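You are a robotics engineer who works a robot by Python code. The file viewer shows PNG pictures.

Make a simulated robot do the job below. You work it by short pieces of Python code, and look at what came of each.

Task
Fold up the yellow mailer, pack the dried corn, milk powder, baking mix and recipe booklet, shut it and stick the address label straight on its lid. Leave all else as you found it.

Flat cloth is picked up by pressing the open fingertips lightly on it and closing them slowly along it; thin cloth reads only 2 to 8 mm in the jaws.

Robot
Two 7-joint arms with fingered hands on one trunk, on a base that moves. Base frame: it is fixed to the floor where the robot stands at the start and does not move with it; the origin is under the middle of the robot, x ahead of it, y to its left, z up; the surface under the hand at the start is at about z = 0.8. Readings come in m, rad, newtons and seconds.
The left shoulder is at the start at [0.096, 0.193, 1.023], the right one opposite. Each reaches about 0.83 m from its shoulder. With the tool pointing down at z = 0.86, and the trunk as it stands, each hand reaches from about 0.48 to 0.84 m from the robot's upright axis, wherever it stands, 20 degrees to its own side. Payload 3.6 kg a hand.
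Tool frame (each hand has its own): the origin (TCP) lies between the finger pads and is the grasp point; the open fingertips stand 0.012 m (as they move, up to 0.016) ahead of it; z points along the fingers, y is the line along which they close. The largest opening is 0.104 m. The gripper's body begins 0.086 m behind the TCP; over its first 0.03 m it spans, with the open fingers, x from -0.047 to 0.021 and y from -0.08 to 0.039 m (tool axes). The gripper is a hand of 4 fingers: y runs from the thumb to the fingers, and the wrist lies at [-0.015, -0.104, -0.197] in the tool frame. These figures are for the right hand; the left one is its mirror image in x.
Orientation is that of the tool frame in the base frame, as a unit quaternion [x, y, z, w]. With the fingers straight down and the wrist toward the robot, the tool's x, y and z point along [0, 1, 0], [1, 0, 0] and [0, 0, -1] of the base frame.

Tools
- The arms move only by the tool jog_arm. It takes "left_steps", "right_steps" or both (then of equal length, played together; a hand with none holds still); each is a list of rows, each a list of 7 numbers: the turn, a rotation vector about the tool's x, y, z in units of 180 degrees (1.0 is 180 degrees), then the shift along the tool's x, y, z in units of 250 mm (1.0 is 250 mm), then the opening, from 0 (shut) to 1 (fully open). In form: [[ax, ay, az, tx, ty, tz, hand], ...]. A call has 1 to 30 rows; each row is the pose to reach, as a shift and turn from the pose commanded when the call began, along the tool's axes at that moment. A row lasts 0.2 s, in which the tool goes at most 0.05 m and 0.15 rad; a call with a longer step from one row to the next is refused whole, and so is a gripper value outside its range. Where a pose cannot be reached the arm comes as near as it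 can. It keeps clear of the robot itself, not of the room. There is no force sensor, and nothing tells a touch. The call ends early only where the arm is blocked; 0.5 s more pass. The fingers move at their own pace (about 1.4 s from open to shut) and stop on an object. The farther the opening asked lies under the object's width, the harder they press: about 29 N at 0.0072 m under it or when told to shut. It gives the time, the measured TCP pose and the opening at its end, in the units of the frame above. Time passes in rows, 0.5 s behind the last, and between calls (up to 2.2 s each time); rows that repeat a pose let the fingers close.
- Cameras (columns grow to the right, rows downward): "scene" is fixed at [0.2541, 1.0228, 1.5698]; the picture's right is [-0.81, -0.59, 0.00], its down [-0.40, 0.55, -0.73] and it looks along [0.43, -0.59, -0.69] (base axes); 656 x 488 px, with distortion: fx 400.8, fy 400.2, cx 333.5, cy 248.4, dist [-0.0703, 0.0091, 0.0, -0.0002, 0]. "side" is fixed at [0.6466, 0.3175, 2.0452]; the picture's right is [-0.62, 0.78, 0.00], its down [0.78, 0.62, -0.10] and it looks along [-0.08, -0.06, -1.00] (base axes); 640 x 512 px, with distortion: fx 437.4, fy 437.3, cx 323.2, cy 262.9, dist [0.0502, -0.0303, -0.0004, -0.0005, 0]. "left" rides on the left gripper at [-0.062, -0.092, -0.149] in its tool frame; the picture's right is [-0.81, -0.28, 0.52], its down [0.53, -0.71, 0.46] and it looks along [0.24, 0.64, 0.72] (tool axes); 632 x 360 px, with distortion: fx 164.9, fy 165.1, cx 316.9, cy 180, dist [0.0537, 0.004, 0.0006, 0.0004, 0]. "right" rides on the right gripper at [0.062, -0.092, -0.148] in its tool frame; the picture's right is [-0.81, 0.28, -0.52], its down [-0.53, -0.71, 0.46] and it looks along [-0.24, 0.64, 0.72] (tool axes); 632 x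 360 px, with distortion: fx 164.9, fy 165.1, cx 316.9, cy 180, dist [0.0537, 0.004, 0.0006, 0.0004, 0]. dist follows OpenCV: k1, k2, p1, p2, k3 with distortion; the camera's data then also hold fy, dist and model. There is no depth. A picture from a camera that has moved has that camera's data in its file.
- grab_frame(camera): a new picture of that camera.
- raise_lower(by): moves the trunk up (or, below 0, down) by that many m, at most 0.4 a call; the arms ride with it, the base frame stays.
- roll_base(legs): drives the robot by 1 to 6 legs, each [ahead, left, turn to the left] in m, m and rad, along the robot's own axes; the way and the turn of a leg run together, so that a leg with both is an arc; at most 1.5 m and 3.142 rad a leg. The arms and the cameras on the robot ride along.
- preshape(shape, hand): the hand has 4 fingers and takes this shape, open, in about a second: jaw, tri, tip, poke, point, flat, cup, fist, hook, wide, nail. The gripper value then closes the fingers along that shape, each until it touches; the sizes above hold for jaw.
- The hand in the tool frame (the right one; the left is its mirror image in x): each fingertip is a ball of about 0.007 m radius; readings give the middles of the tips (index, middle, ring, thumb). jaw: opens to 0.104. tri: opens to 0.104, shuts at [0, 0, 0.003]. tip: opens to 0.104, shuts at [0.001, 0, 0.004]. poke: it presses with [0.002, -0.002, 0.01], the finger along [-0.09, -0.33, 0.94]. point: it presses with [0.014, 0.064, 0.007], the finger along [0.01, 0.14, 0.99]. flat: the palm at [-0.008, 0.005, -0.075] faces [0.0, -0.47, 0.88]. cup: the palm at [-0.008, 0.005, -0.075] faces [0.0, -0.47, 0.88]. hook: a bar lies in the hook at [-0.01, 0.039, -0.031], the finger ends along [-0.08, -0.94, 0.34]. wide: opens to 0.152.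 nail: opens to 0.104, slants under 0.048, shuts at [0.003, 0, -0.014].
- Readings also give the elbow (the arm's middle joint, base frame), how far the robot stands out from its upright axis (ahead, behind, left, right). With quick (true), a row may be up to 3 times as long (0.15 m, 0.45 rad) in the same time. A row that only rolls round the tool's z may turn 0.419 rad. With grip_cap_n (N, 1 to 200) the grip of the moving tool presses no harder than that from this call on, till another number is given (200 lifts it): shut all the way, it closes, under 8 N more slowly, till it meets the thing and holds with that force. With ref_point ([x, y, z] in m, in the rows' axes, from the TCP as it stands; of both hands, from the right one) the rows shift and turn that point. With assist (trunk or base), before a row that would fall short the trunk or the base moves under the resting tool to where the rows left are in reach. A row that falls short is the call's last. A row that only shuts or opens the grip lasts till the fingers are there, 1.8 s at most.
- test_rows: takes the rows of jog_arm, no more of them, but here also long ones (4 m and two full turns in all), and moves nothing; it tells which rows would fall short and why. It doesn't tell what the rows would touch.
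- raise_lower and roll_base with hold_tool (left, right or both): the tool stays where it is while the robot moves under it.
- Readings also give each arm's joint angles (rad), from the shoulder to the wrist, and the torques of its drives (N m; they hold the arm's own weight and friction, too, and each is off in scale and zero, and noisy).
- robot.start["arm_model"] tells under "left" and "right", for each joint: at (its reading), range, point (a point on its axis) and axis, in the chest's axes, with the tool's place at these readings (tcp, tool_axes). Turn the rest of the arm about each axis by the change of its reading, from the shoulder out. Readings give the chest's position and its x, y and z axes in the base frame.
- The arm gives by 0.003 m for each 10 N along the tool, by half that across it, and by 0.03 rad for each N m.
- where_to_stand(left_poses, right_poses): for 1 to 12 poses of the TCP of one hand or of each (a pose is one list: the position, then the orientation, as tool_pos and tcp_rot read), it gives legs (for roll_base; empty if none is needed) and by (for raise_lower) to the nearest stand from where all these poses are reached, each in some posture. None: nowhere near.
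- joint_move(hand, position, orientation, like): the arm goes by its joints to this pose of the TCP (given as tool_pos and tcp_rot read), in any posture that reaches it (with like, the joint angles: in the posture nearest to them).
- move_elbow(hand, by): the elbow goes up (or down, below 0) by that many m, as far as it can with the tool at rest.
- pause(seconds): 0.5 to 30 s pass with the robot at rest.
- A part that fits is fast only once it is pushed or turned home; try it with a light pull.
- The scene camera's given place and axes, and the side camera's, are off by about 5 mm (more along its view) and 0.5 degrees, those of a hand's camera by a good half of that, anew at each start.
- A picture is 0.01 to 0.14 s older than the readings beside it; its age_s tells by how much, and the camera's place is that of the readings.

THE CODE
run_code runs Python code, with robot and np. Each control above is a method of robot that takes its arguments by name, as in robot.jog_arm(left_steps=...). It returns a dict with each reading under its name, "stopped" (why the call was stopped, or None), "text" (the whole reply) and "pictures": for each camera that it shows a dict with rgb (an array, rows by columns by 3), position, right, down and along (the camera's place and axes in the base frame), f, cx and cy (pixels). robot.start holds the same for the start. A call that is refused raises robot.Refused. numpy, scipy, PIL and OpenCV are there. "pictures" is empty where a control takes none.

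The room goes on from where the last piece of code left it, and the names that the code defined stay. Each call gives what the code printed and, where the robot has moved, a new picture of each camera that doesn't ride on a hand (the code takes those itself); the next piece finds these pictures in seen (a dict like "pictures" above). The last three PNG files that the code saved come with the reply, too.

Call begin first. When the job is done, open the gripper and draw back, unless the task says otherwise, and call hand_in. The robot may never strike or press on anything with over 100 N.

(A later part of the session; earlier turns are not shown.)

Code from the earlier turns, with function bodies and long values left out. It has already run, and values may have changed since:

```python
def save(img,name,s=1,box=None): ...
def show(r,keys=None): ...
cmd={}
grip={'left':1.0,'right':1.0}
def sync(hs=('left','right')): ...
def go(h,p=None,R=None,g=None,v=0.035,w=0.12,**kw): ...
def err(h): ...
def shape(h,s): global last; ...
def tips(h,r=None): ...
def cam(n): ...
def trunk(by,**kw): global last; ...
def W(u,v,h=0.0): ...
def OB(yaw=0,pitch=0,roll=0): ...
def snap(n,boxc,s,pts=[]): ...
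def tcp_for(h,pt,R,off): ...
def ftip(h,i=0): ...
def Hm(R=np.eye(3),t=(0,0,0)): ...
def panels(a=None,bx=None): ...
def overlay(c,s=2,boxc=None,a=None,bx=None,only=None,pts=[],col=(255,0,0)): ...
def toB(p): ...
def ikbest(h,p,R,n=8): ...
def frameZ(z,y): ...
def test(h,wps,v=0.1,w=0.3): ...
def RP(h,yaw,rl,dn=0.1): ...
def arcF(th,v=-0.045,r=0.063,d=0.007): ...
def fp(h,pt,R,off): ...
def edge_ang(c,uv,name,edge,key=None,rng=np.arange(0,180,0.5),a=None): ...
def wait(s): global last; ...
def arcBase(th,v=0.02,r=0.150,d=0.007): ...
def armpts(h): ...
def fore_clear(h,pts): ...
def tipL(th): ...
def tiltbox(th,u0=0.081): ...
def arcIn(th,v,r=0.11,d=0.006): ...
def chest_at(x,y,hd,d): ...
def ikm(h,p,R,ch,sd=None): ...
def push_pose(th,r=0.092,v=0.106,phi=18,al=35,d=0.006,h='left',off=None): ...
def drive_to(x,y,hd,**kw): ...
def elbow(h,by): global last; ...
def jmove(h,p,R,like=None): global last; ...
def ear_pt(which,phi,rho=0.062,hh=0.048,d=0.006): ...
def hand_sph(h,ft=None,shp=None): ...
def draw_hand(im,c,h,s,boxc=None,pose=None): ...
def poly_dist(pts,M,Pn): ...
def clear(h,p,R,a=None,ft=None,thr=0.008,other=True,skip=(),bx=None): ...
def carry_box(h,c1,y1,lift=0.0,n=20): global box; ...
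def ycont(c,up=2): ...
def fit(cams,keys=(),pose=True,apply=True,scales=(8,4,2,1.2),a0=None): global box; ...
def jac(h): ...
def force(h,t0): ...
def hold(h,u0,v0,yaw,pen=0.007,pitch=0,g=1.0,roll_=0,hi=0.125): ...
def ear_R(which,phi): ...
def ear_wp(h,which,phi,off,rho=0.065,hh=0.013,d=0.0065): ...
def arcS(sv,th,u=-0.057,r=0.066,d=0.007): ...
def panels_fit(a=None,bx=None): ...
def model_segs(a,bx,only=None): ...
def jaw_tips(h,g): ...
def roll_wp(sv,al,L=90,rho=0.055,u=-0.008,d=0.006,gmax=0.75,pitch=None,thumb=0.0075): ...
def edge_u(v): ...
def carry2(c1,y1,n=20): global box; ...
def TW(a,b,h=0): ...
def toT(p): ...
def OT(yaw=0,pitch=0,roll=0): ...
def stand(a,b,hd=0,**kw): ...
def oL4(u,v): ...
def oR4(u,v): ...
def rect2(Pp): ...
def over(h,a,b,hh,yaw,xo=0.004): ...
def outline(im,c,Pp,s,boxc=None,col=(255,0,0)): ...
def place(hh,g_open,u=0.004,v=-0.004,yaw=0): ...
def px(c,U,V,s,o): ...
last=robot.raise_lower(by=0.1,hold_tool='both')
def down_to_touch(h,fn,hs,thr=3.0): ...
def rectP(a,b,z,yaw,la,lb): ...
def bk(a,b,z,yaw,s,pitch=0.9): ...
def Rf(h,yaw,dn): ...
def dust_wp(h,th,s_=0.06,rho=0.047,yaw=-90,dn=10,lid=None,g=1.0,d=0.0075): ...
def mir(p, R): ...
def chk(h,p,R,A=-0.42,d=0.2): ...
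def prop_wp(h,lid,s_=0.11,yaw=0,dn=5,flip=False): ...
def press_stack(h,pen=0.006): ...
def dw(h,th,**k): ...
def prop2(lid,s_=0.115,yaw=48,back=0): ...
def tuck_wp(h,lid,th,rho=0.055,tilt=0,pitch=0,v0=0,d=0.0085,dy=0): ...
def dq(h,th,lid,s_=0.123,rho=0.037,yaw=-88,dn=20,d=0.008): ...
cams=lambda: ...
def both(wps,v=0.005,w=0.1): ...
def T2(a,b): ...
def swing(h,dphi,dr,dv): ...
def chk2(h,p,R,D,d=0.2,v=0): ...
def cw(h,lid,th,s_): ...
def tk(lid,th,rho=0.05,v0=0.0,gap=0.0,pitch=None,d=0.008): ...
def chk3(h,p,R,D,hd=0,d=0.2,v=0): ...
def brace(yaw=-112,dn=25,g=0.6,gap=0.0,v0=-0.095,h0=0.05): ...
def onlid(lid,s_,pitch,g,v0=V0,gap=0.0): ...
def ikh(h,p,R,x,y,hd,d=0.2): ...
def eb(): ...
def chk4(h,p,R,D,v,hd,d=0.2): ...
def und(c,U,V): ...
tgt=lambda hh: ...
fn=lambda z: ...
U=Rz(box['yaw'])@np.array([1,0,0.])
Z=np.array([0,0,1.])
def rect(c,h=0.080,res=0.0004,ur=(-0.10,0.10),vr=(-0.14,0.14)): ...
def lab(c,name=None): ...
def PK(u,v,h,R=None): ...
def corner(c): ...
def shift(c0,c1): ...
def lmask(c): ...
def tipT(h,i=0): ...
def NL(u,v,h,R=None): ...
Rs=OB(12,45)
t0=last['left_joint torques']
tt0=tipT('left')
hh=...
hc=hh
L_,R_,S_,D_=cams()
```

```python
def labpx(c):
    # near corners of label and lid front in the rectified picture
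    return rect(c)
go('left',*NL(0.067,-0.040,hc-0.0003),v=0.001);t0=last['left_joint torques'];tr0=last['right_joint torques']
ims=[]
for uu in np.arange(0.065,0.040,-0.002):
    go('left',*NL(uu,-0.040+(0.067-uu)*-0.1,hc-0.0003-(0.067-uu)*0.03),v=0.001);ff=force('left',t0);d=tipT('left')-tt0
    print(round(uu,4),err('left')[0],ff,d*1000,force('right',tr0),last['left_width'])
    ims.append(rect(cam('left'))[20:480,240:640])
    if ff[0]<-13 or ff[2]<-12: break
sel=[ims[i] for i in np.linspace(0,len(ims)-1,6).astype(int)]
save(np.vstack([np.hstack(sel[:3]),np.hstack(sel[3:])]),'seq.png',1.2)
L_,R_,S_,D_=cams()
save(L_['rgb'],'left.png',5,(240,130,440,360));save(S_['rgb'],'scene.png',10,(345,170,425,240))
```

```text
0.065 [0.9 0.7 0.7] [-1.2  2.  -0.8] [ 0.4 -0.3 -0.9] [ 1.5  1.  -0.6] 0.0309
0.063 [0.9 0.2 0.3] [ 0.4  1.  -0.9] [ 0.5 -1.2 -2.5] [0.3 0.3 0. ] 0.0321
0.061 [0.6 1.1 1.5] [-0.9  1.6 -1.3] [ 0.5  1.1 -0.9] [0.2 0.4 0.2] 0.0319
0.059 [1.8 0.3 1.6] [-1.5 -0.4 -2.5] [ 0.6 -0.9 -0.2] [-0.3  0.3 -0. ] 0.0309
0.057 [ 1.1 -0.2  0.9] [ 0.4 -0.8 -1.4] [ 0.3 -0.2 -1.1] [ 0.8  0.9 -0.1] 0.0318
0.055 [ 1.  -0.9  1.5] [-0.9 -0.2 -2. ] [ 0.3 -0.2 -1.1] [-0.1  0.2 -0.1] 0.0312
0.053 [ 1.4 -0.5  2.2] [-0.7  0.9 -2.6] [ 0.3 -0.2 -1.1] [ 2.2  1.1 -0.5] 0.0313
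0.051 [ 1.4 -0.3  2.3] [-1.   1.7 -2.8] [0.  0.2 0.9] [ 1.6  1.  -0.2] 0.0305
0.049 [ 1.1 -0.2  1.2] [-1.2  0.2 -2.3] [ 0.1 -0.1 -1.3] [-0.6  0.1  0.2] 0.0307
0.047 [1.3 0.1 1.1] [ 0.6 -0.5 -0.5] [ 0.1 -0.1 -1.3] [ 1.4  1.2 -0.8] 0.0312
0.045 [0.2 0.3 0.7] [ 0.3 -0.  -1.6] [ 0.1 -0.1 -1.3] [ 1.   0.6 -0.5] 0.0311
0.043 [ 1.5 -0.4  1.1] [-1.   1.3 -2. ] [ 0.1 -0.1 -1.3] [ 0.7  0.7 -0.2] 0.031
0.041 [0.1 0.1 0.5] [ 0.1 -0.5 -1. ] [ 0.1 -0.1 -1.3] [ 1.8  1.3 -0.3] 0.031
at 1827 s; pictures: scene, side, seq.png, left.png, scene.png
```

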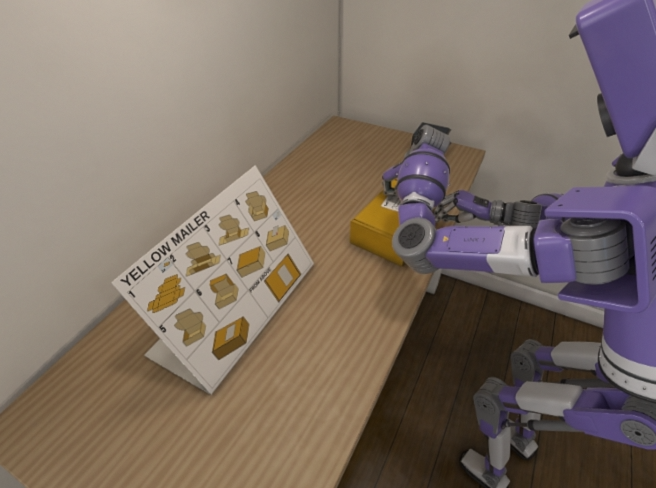

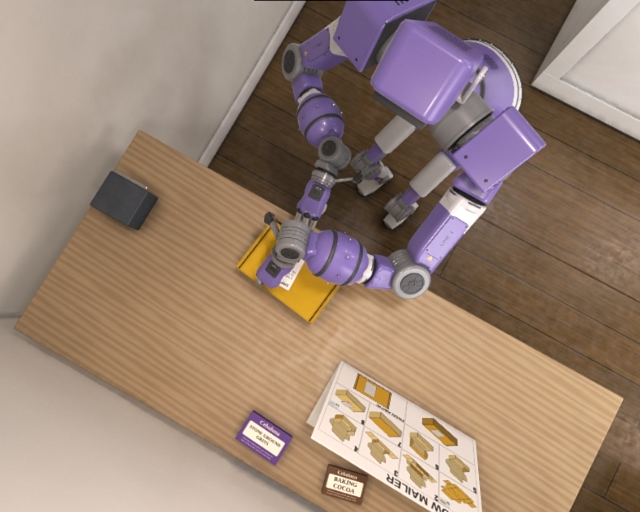

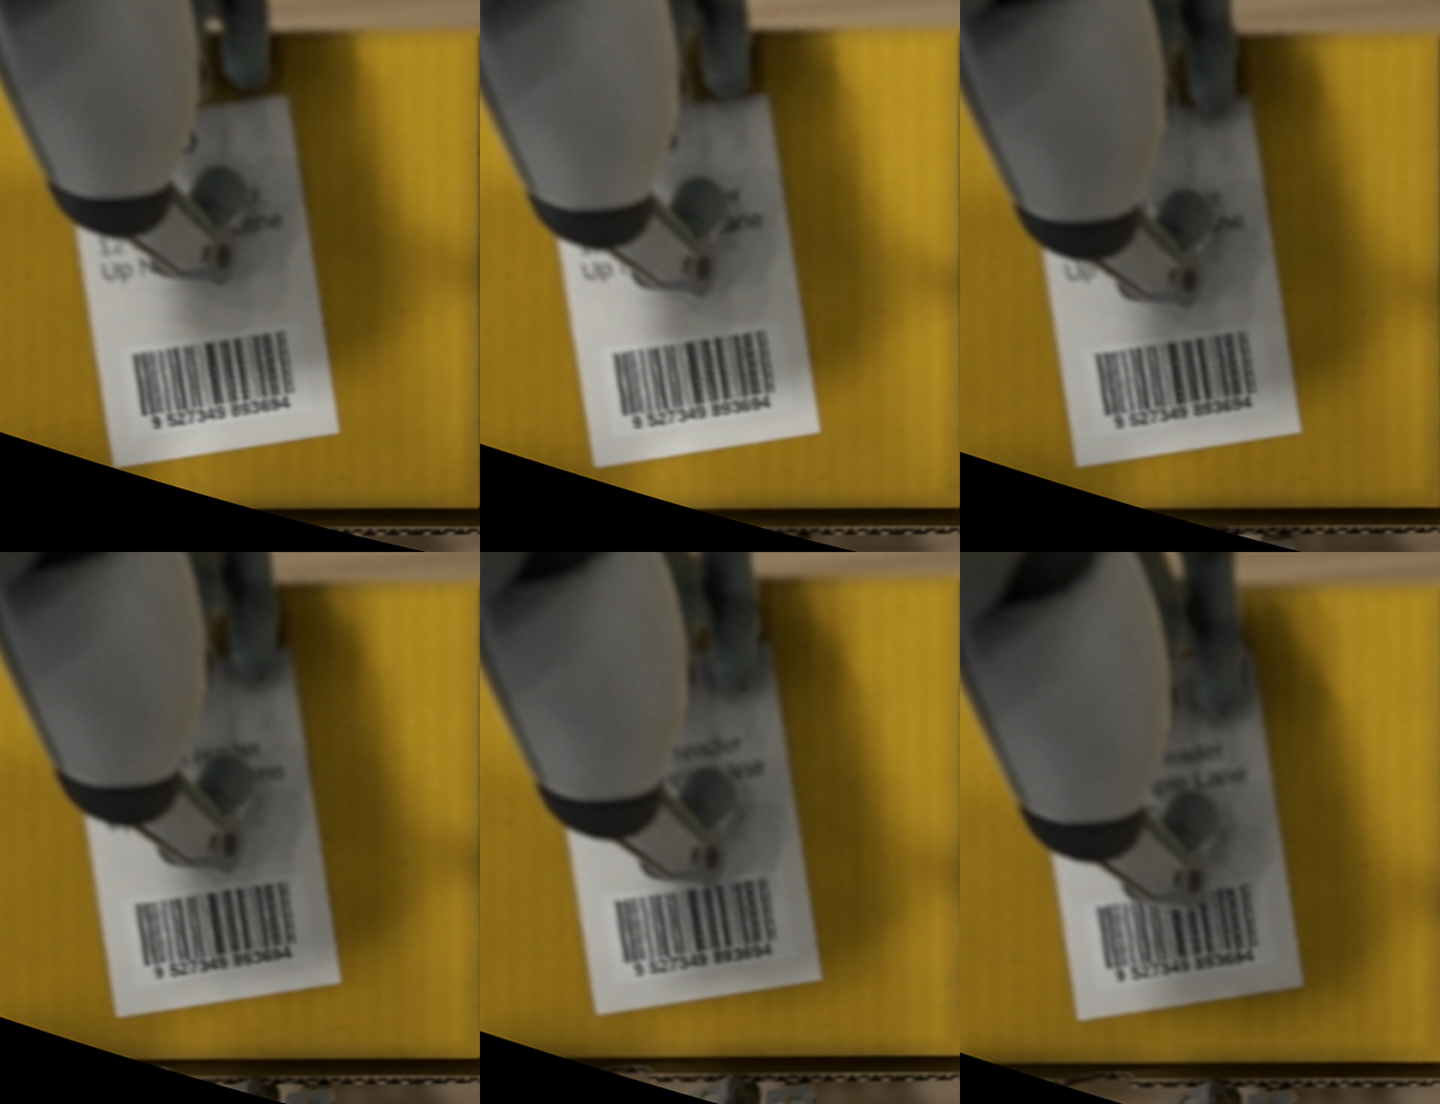

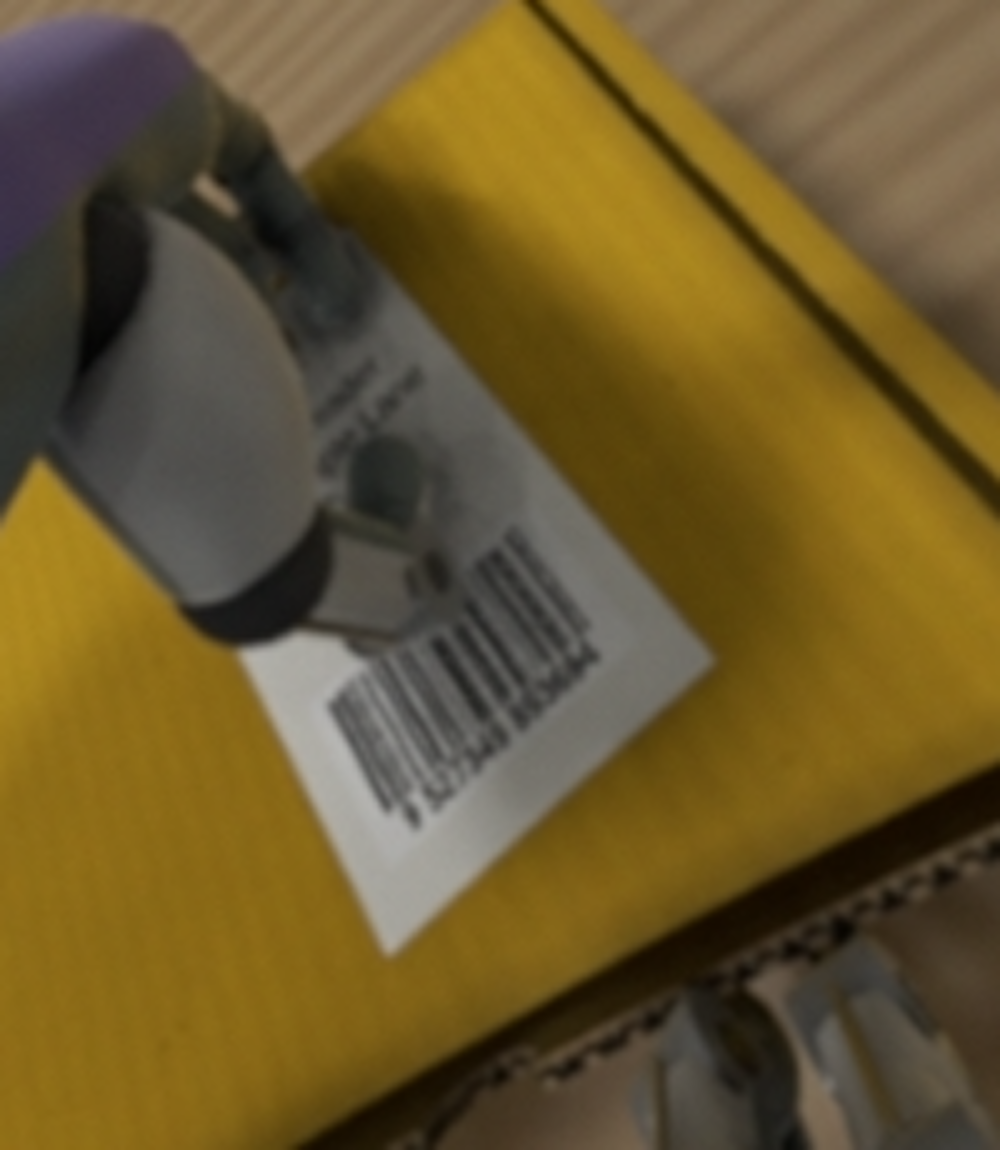

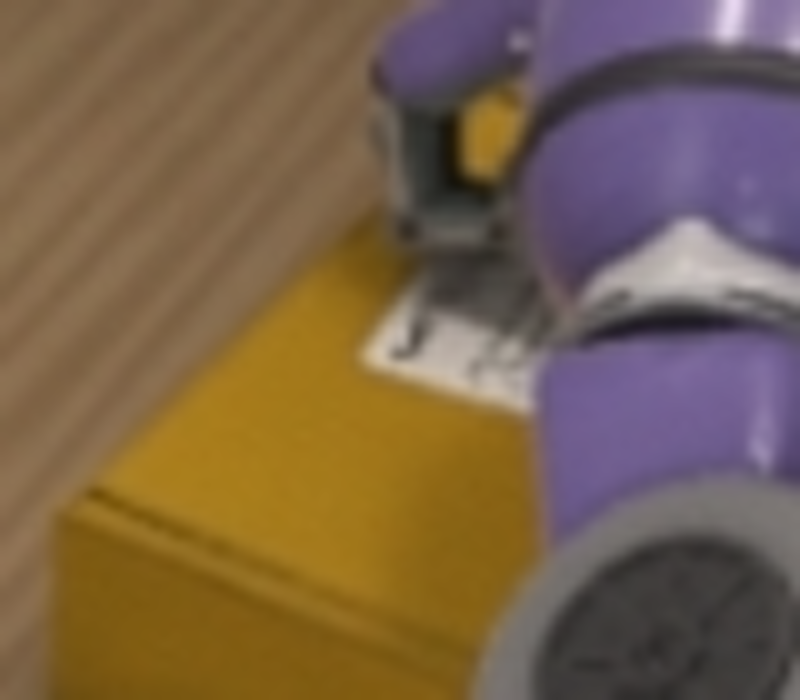

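```python
go('left',*NL(0.041,-0.042,0.125),v=0.01)
shape('left','poke');grip['left']=1
RP=OB(-2,-8)
go('left',*PK(0.064,-0.040,0.115,RP),v=0.015)
go('left',*PK(0.064,-0.040,0.088,RP),v=0.006);go('left',*PK(0.064,-0.040,0.085,RP),v=0.002)
t0=last['left_joint torques'];tt0=tipT('left')
for hh in np.arange(0.083,0.074,-0.0007):
    go('left',*PK(0.064,-0.040,hh,RP),v=0.002);ff=force('left',t0);d=tipT('left')-tt0
    print(round(hh,4),err('left')[0],ff,d*1000)
    if np.linalg.norm(d)>0.0004 or ff[2]<-2.5: break
hc=hh
L_,R_,S_,D_=cams()
save(rect(L_),'rl.png',1.5);save(S_['rgb'],'scene.png',10,(345,170,425,240))
```

```text
0.083 [-0.3  0.   0.2] [ 0.4  0.  -0.3] [0. 0. 0.]
0.0823 [ 0.2 -0.1  0.7] [ 0.4 -0.1 -0.2] [0. 0. 0.]
0.0816 [0.5 0.1 0.5] [ 0.4  0.2 -0.1] [0. 0. 0.]
0.0809 [ 1.4 -0.3  0.6] [ 0.9 -1.3  0.5] [0. 0. 0.]
0.0802 [0.9 1.  0.3] [ 0.5 -0.5 -0.5] [0. 0. 0.]
0.0795 [0.9 1.1 0.9] [ 0.7 -0.7 -0.5] [0. 0. 0.]
0.0788 [1.  1.1 1.5] [ 0.4 -0.7 -1.9] [ 0.1 -0.1 -0.9]
at 1836 s; pictures: scene, side, rl.png, scene.png
```

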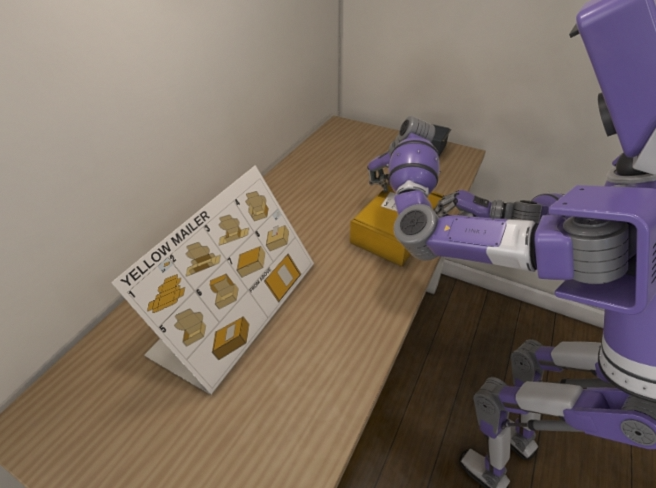

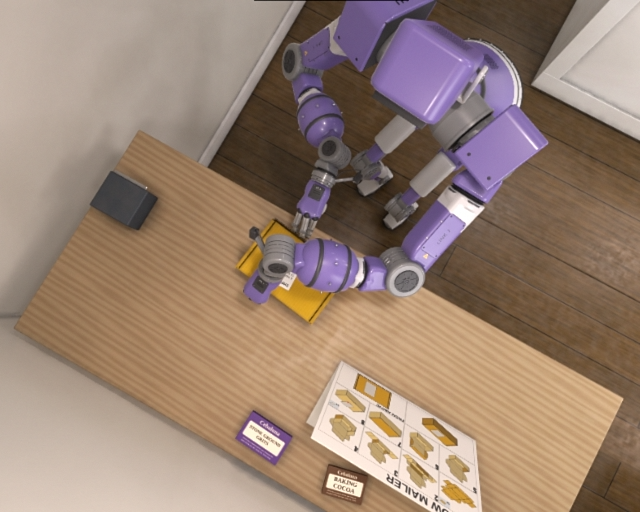

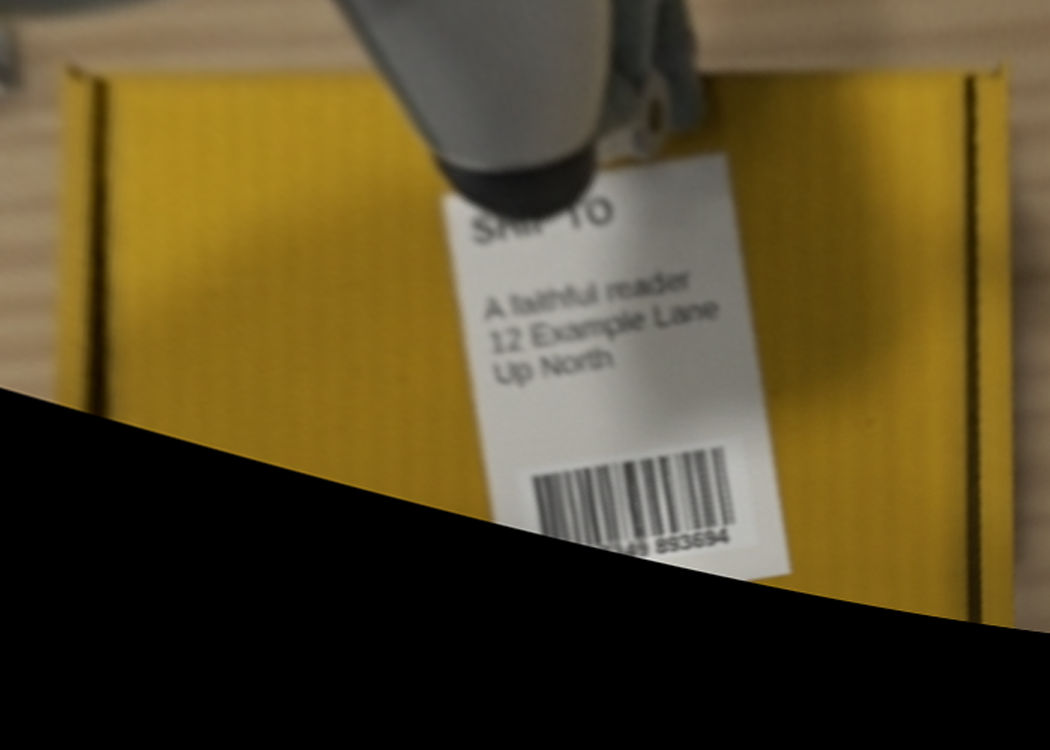

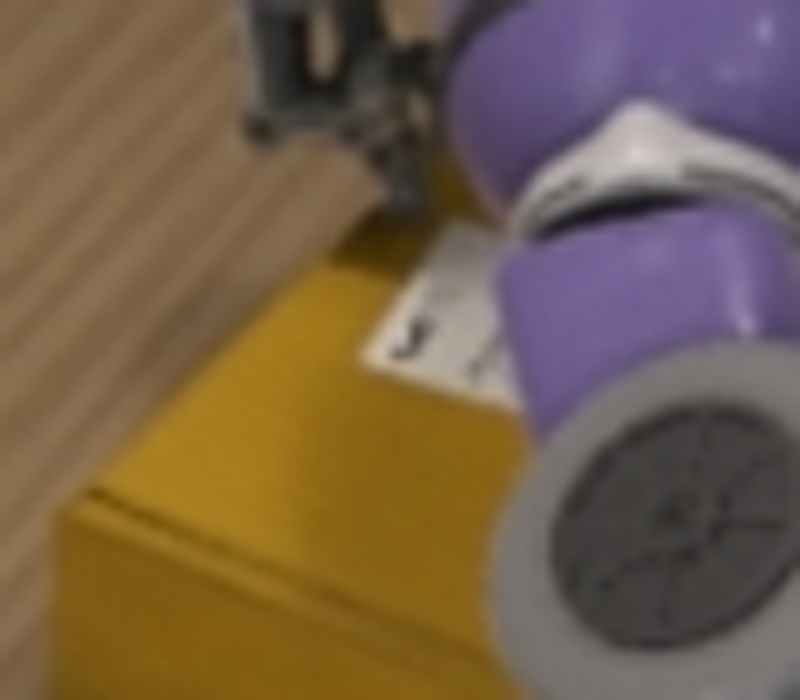

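```python
def skew(c):
    im=rect(c).astype(float);r=im[...,2]/(im[...,0]+1)
    ys=np.arange(170,360,4);xe=[];xs=[]
    for y in ys:
        row=r[y,380:600];k=np.where(row>0.5)[0]
        xe.append(380+k.max() if len(k) else np.nan)
        g=im[y,615:680,0];xs.append(615+np.argmin(g))
    xe=np.array(xe,float);ok=~np.isnan(xe)
    a=np.polyfit(ys[ok],xe[ok],1);b=np.polyfit(ys,xs,1)
    return round(np.degrees(np.arctan(a[0])-np.arctan(b[0])),1),round((np.polyval(b,265)-np.polyval(a,265))*0.4,1),round(np.degrees(np.arctan(b[0])),1)
s0=skew(L_);print(s0)
go('left',*PK(0.061,-0.040,hc-0.0003,RP),v=0.001);t0=last['left_joint torques'];tr0=last['right_joint torques']
ims=[]
for uu in np.arange(0.058,0.030,-0.002):
    go('left',*PK(uu,-0.040+(0.061-uu)*-0.1,hc-0.0003-(0.061-uu)*0.03,RP),v=0.001);ff=force('left',t0);d=tipT('left')-tt0
    c=cam('left');s=skew(c)
    print(round(uu,4),err('left')[0],ff,d*1000,force('right',tr0),s)
    ims.append(rect(c)[20:480,240:690])
    if ff[0]<-13 or ff[2]<-12 or abs(s[0]-s0[0])>2 or abs(s[2]-s0[2])>3: break
sel=[ims[i] for i in np.linspace(0,len(ims)-1,6).astype(int)]
save(np.vstack([np.hstack(sel[:3]),np.hstack(sel[3:])]),'seq.png',1.1)
L_,R_,S_,D_=cams()
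save(S_['rgb'],'scene.png',10,(345,170,425,240))
```

```text
(np.float64(8.8), np.float64(55.2), np.float64(-0.0))
0.058 [ 0.8 -0.6  0.3] [1.  0.1 1.7] [-0.7 -2.1 -1. ] [-0.9 -0.6  0.4] (np.float64(8.7), np.float64(55.5), np.float64(0.1))
0.056 [1.1 0.2 1.8] [ 0.3  1.5 -0.3] [-0.4 -0.4  0.2] [ 0.  -0.3  0.5] (np.float64(8.8), np.float64(55.3), np.float64(0.0))
0.054 [ 1.8 -1.4  3.8] [ 0.6  1.  -2. ] [0.1 1.8 1.2] [ 0.3 -0.3 -0.1] (np.float64(8.7), np.float64(55.4), np.float64(0.1))
0.052 [0.5 0.  0.9] [1.1 0.9 0.6] [-0.2 -1.  -0.6] [-0.7 -1.1  0.6] (np.float64(8.6), np.float64(54.7), np.float64(0.2))
0.05 [2.  0.5 1.7] [-1.2  1.5  1.7] [ 0.5 -0.6  0.1] [ 1.4 -0.3  0.1] (np.float64(8.6), np.float64(54.7), np.float64(0.1))
0.048 [ 1.5 -0.4  2.7] [-1.6  1.3 -1.8] [0.9 1.5 1.3] [-2.3 -1.8  0.6] (np.float64(8.5), np.float64(55.2), np.float64(0.1))
0.046 [ 3.3 -0.   2.6] [-3.9  0.6 -1.6] [0.9 1.5 1.3] [ 0.1 -1.3  0.7] (np.float64(8.6), np.float64(55.1), np.float64(0.1))
0.044 [ 1.3 -2.3  1.4] [2.3 1.4 1.8] [-0.7 -1.4 -0.4] [0.8 0.2 0.2] (np.float64(6.8), np.float64(58.3), np.float64(-0.3))
at 1846 s; pictures: scene, side, seq.png, scene.png
```

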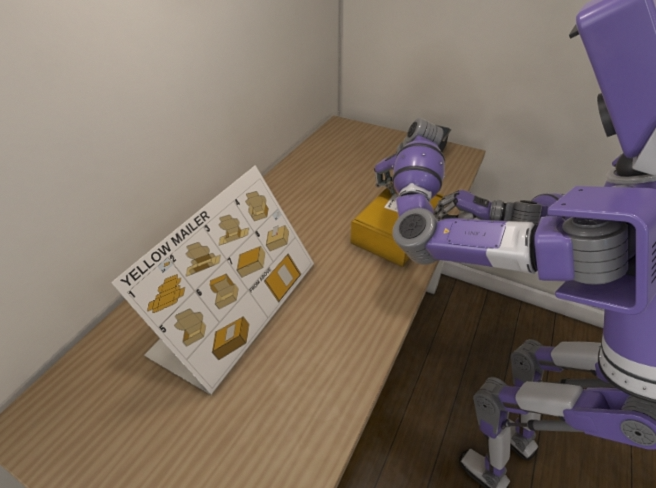

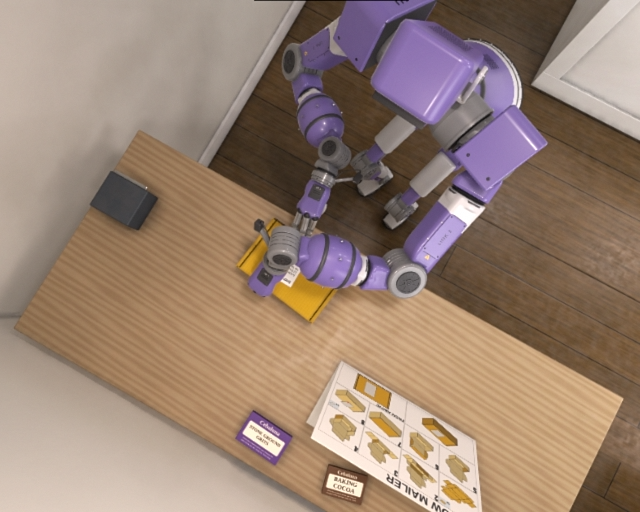

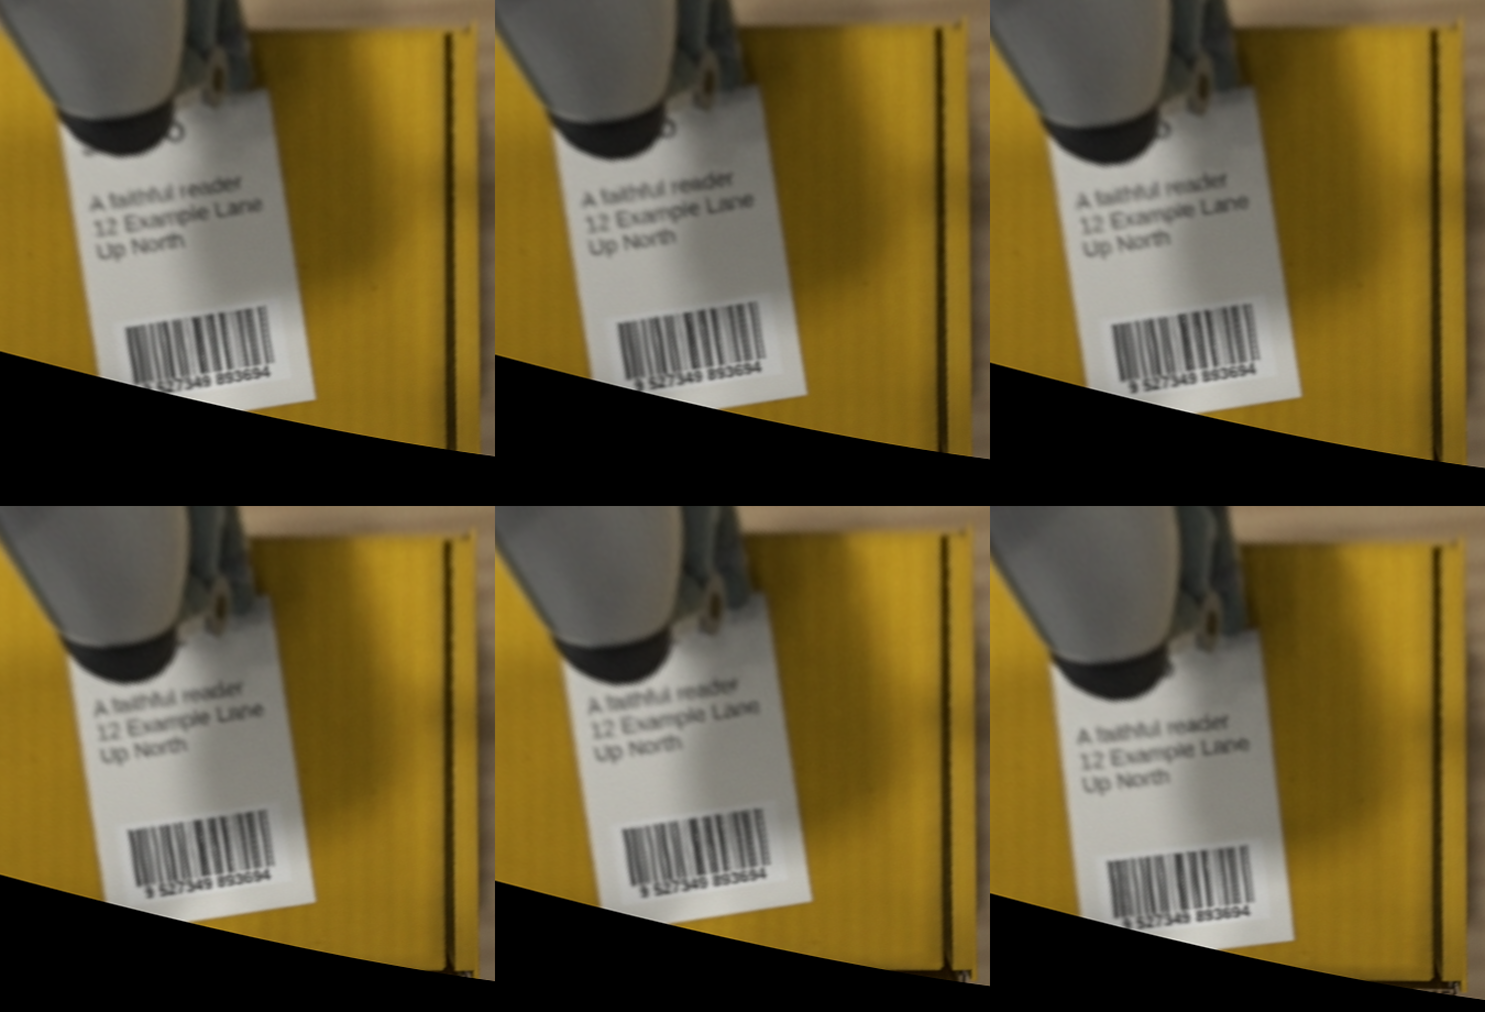

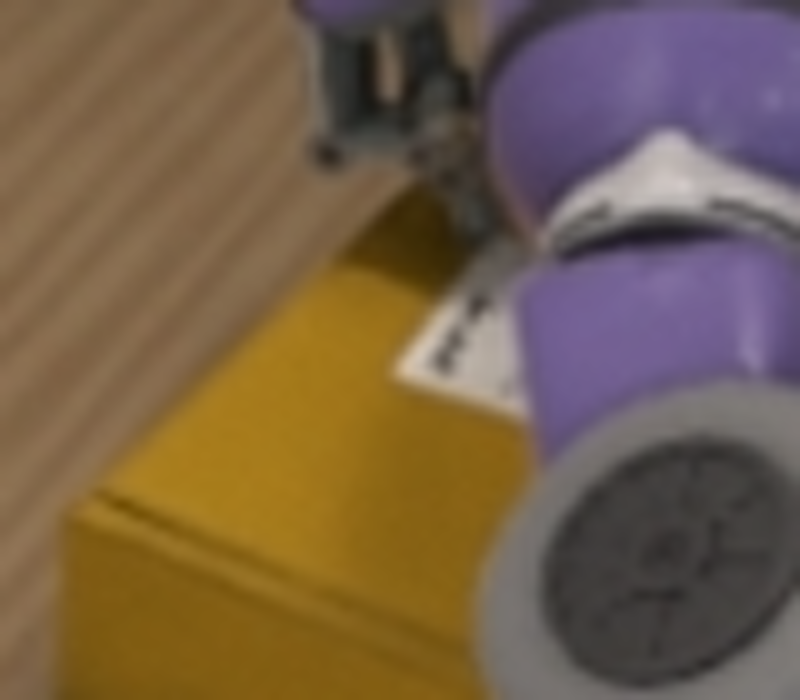

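```python
go('left',*PK(0.047,-0.0417,hc+0.002,RP),v=0.002)
go('left',*PK(0.047,-0.0417,0.11,RP),v=0.01)
go('right',W(-0.115,-0.045,0.075),Rs,0,v=0.006)
go('left',*PK(0.03,0.12,0.16,OB(-60,15)),v=0.03)
L_,R_,S_,D_=cams()
print(lab(D_,'rs.png'));print(lab(L_,'rl.png'))
save(R_['rgb'],'right.png',7,(190,100,390,260))
```

```text
{'u': -0.0168, 'v': -0.0191, 'w': 0.0773, 'l': 0.115, 'yaw': 6.53}
{'u': -0.0146, 'v': -0.0221, 'w': 0.0795, 'l': 0.1153, 'yaw': 6.34}
at 1852 s; pictures: scene, side, rs.png, rl.png, right.png
```

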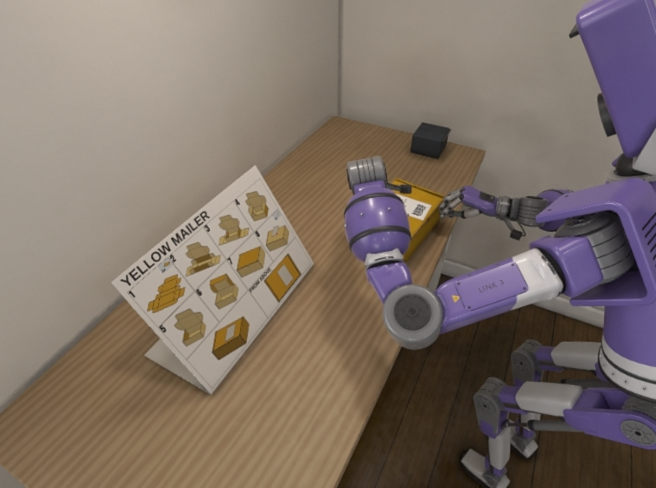

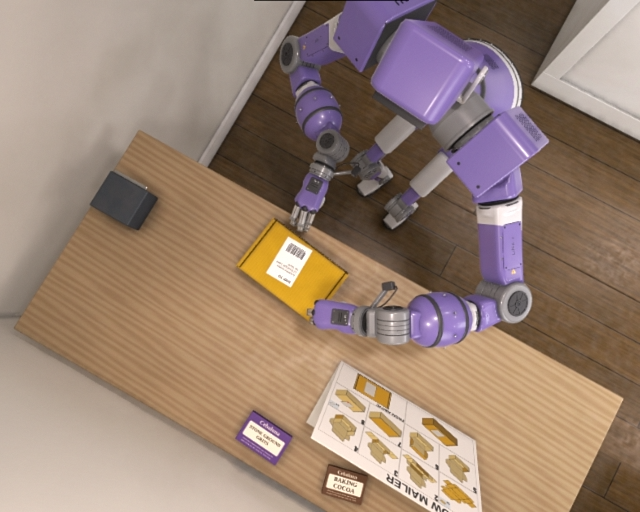

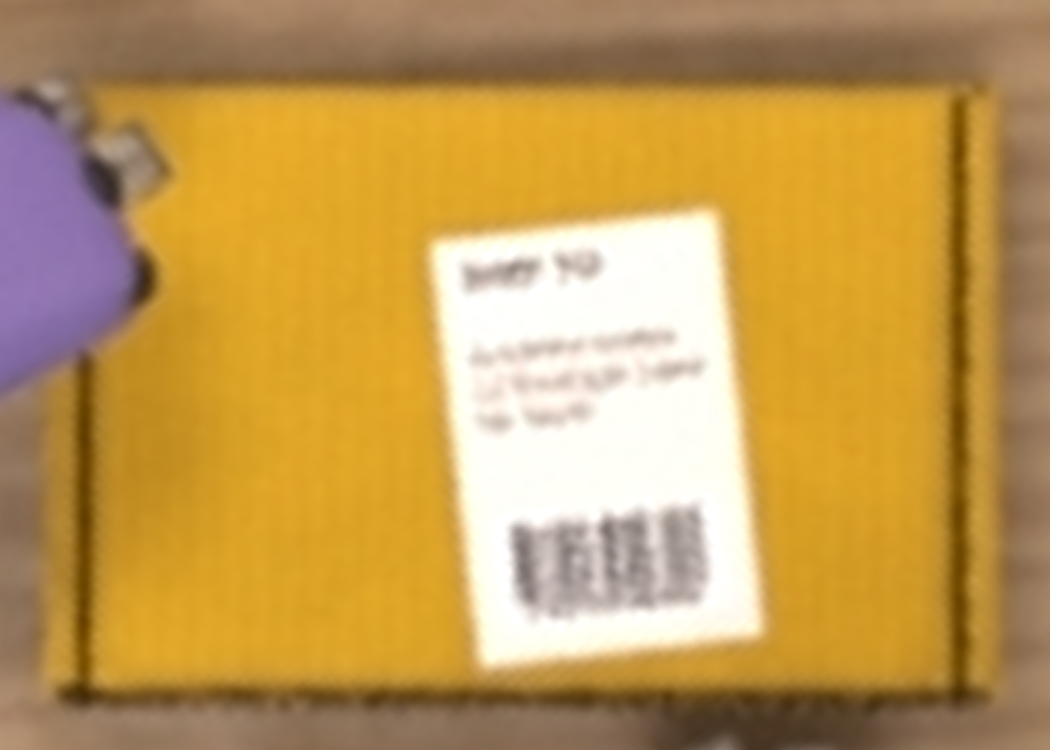

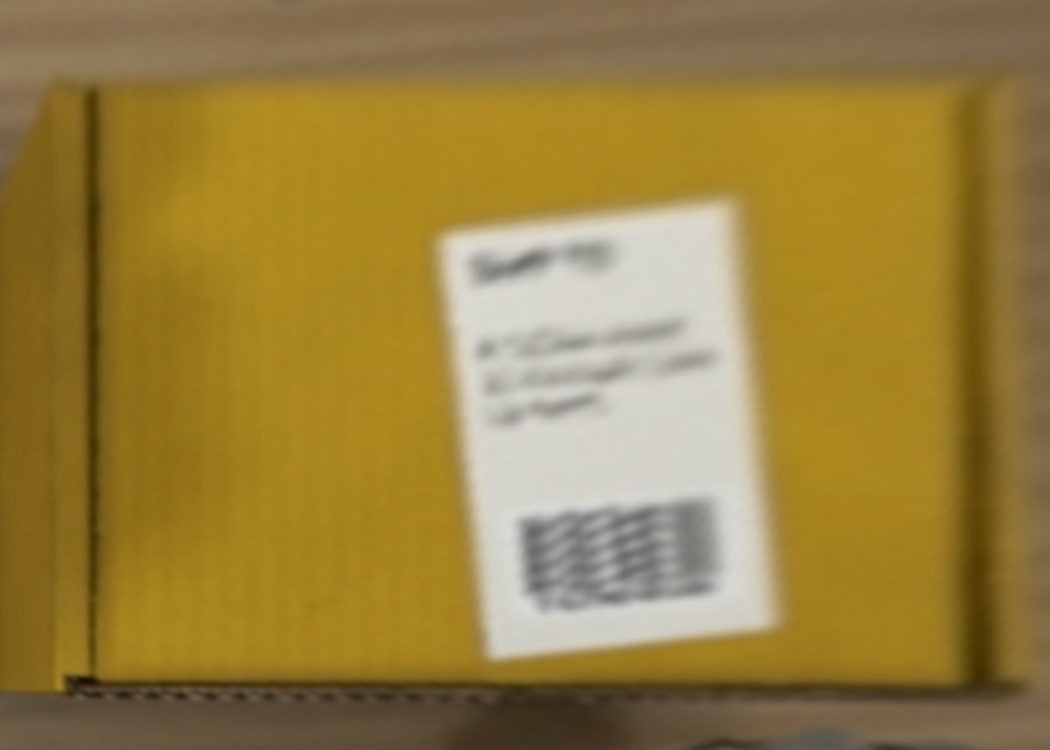

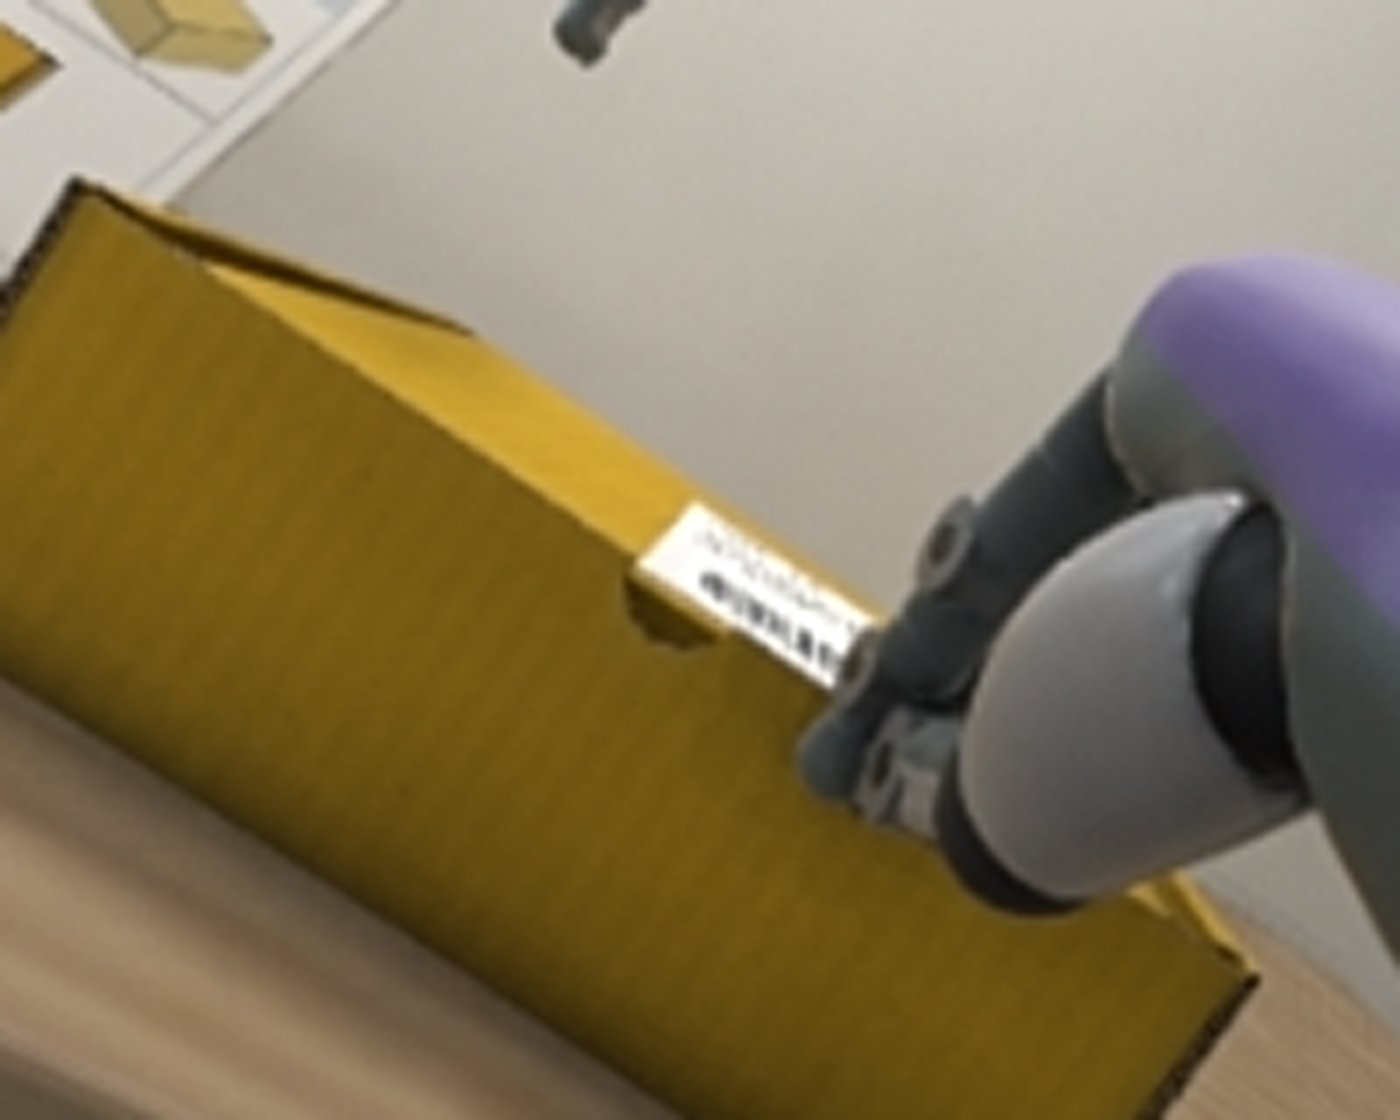

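```python
go('right',W(-0.122,-0.06,0.078),OB(15,45),0,v=0.008);print(err('right'))
RQ=OB(-85,0)
go('left',*PK(-0.058,-0.02,0.135,RQ),v=0.03)
go('left',*PK(-0.058,-0.066,0.10,RQ),v=0.015)
go('left',*PK(-0.058,-0.066,0.083,RQ),v=0.005);go('left',*PK(-0.058,-0.066,0.080,RQ),v=0.002)
print(err('left'),err('right'))
t0=last['left_joint torques'];tt0=tipT('left')
for hh in np.arange(0.078,0.070,-0.0006):
    go('left',*PK(-0.058,-0.066,hh,RQ),v=0.002);ff=force('left',t0);d=tipT('left')-tt0
    print(round(hh,4),err('left')[0],ff,d*1000)
    if np.linalg.norm(d)>0.0004 or ff[2]<-3: break
hc=hh
L_,R_,S_,D_=cams()
save(rect(L_),'rl.png',1.5);save(R_['rgb'],'right.png',5,(190,100,390,260))
```

```text
(array([ 1.5, -0.3,  0. ]), array([-0.1, -0.3,  0.3]))
(array([ 0.2,  0.7, -1. ]), array([ 0.2, -0.2,  0. ])) (array([ 1.5, -0.2, -0.3]), array([-0.1, -0.2,  0.1]))
0.078 [0.9 0.3 0.8] [ 1.2 -1.3 -1. ] [0. 0. 0.]
0.0774 [0.9 0.3 1.4] [ 0.4 -0.6  0.3] [0. 0. 0.]
0.0768 [1.1 0.8 1. ] [ 0.8 -0.8 -0.8] [0. 0. 0.]
0.0762 [0.6 0.7 0.7] [ 1.5 -1.6 -1.3] [0. 0. 0.]
0.0756 [1.7 0.4 1.5] [ 1.2 -2.1 -0.1] [0. 0. 0.]
0.075 [1.8 0.2 1.6] [ 0.6 -1.6 -2.2] [0. 0. 0.]
0.0744 [1.4 0.7 2.2] [ 0.3 -1.6 -3. ] [0. 0. 0.]
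0.0738 [-0.1 -0.7  1.6] [ 0.8 -1.6 -5. ] [-0.1 -1.1 -0.7]
at 1861 s; pictures: scene, side, rl.png, right.png
```

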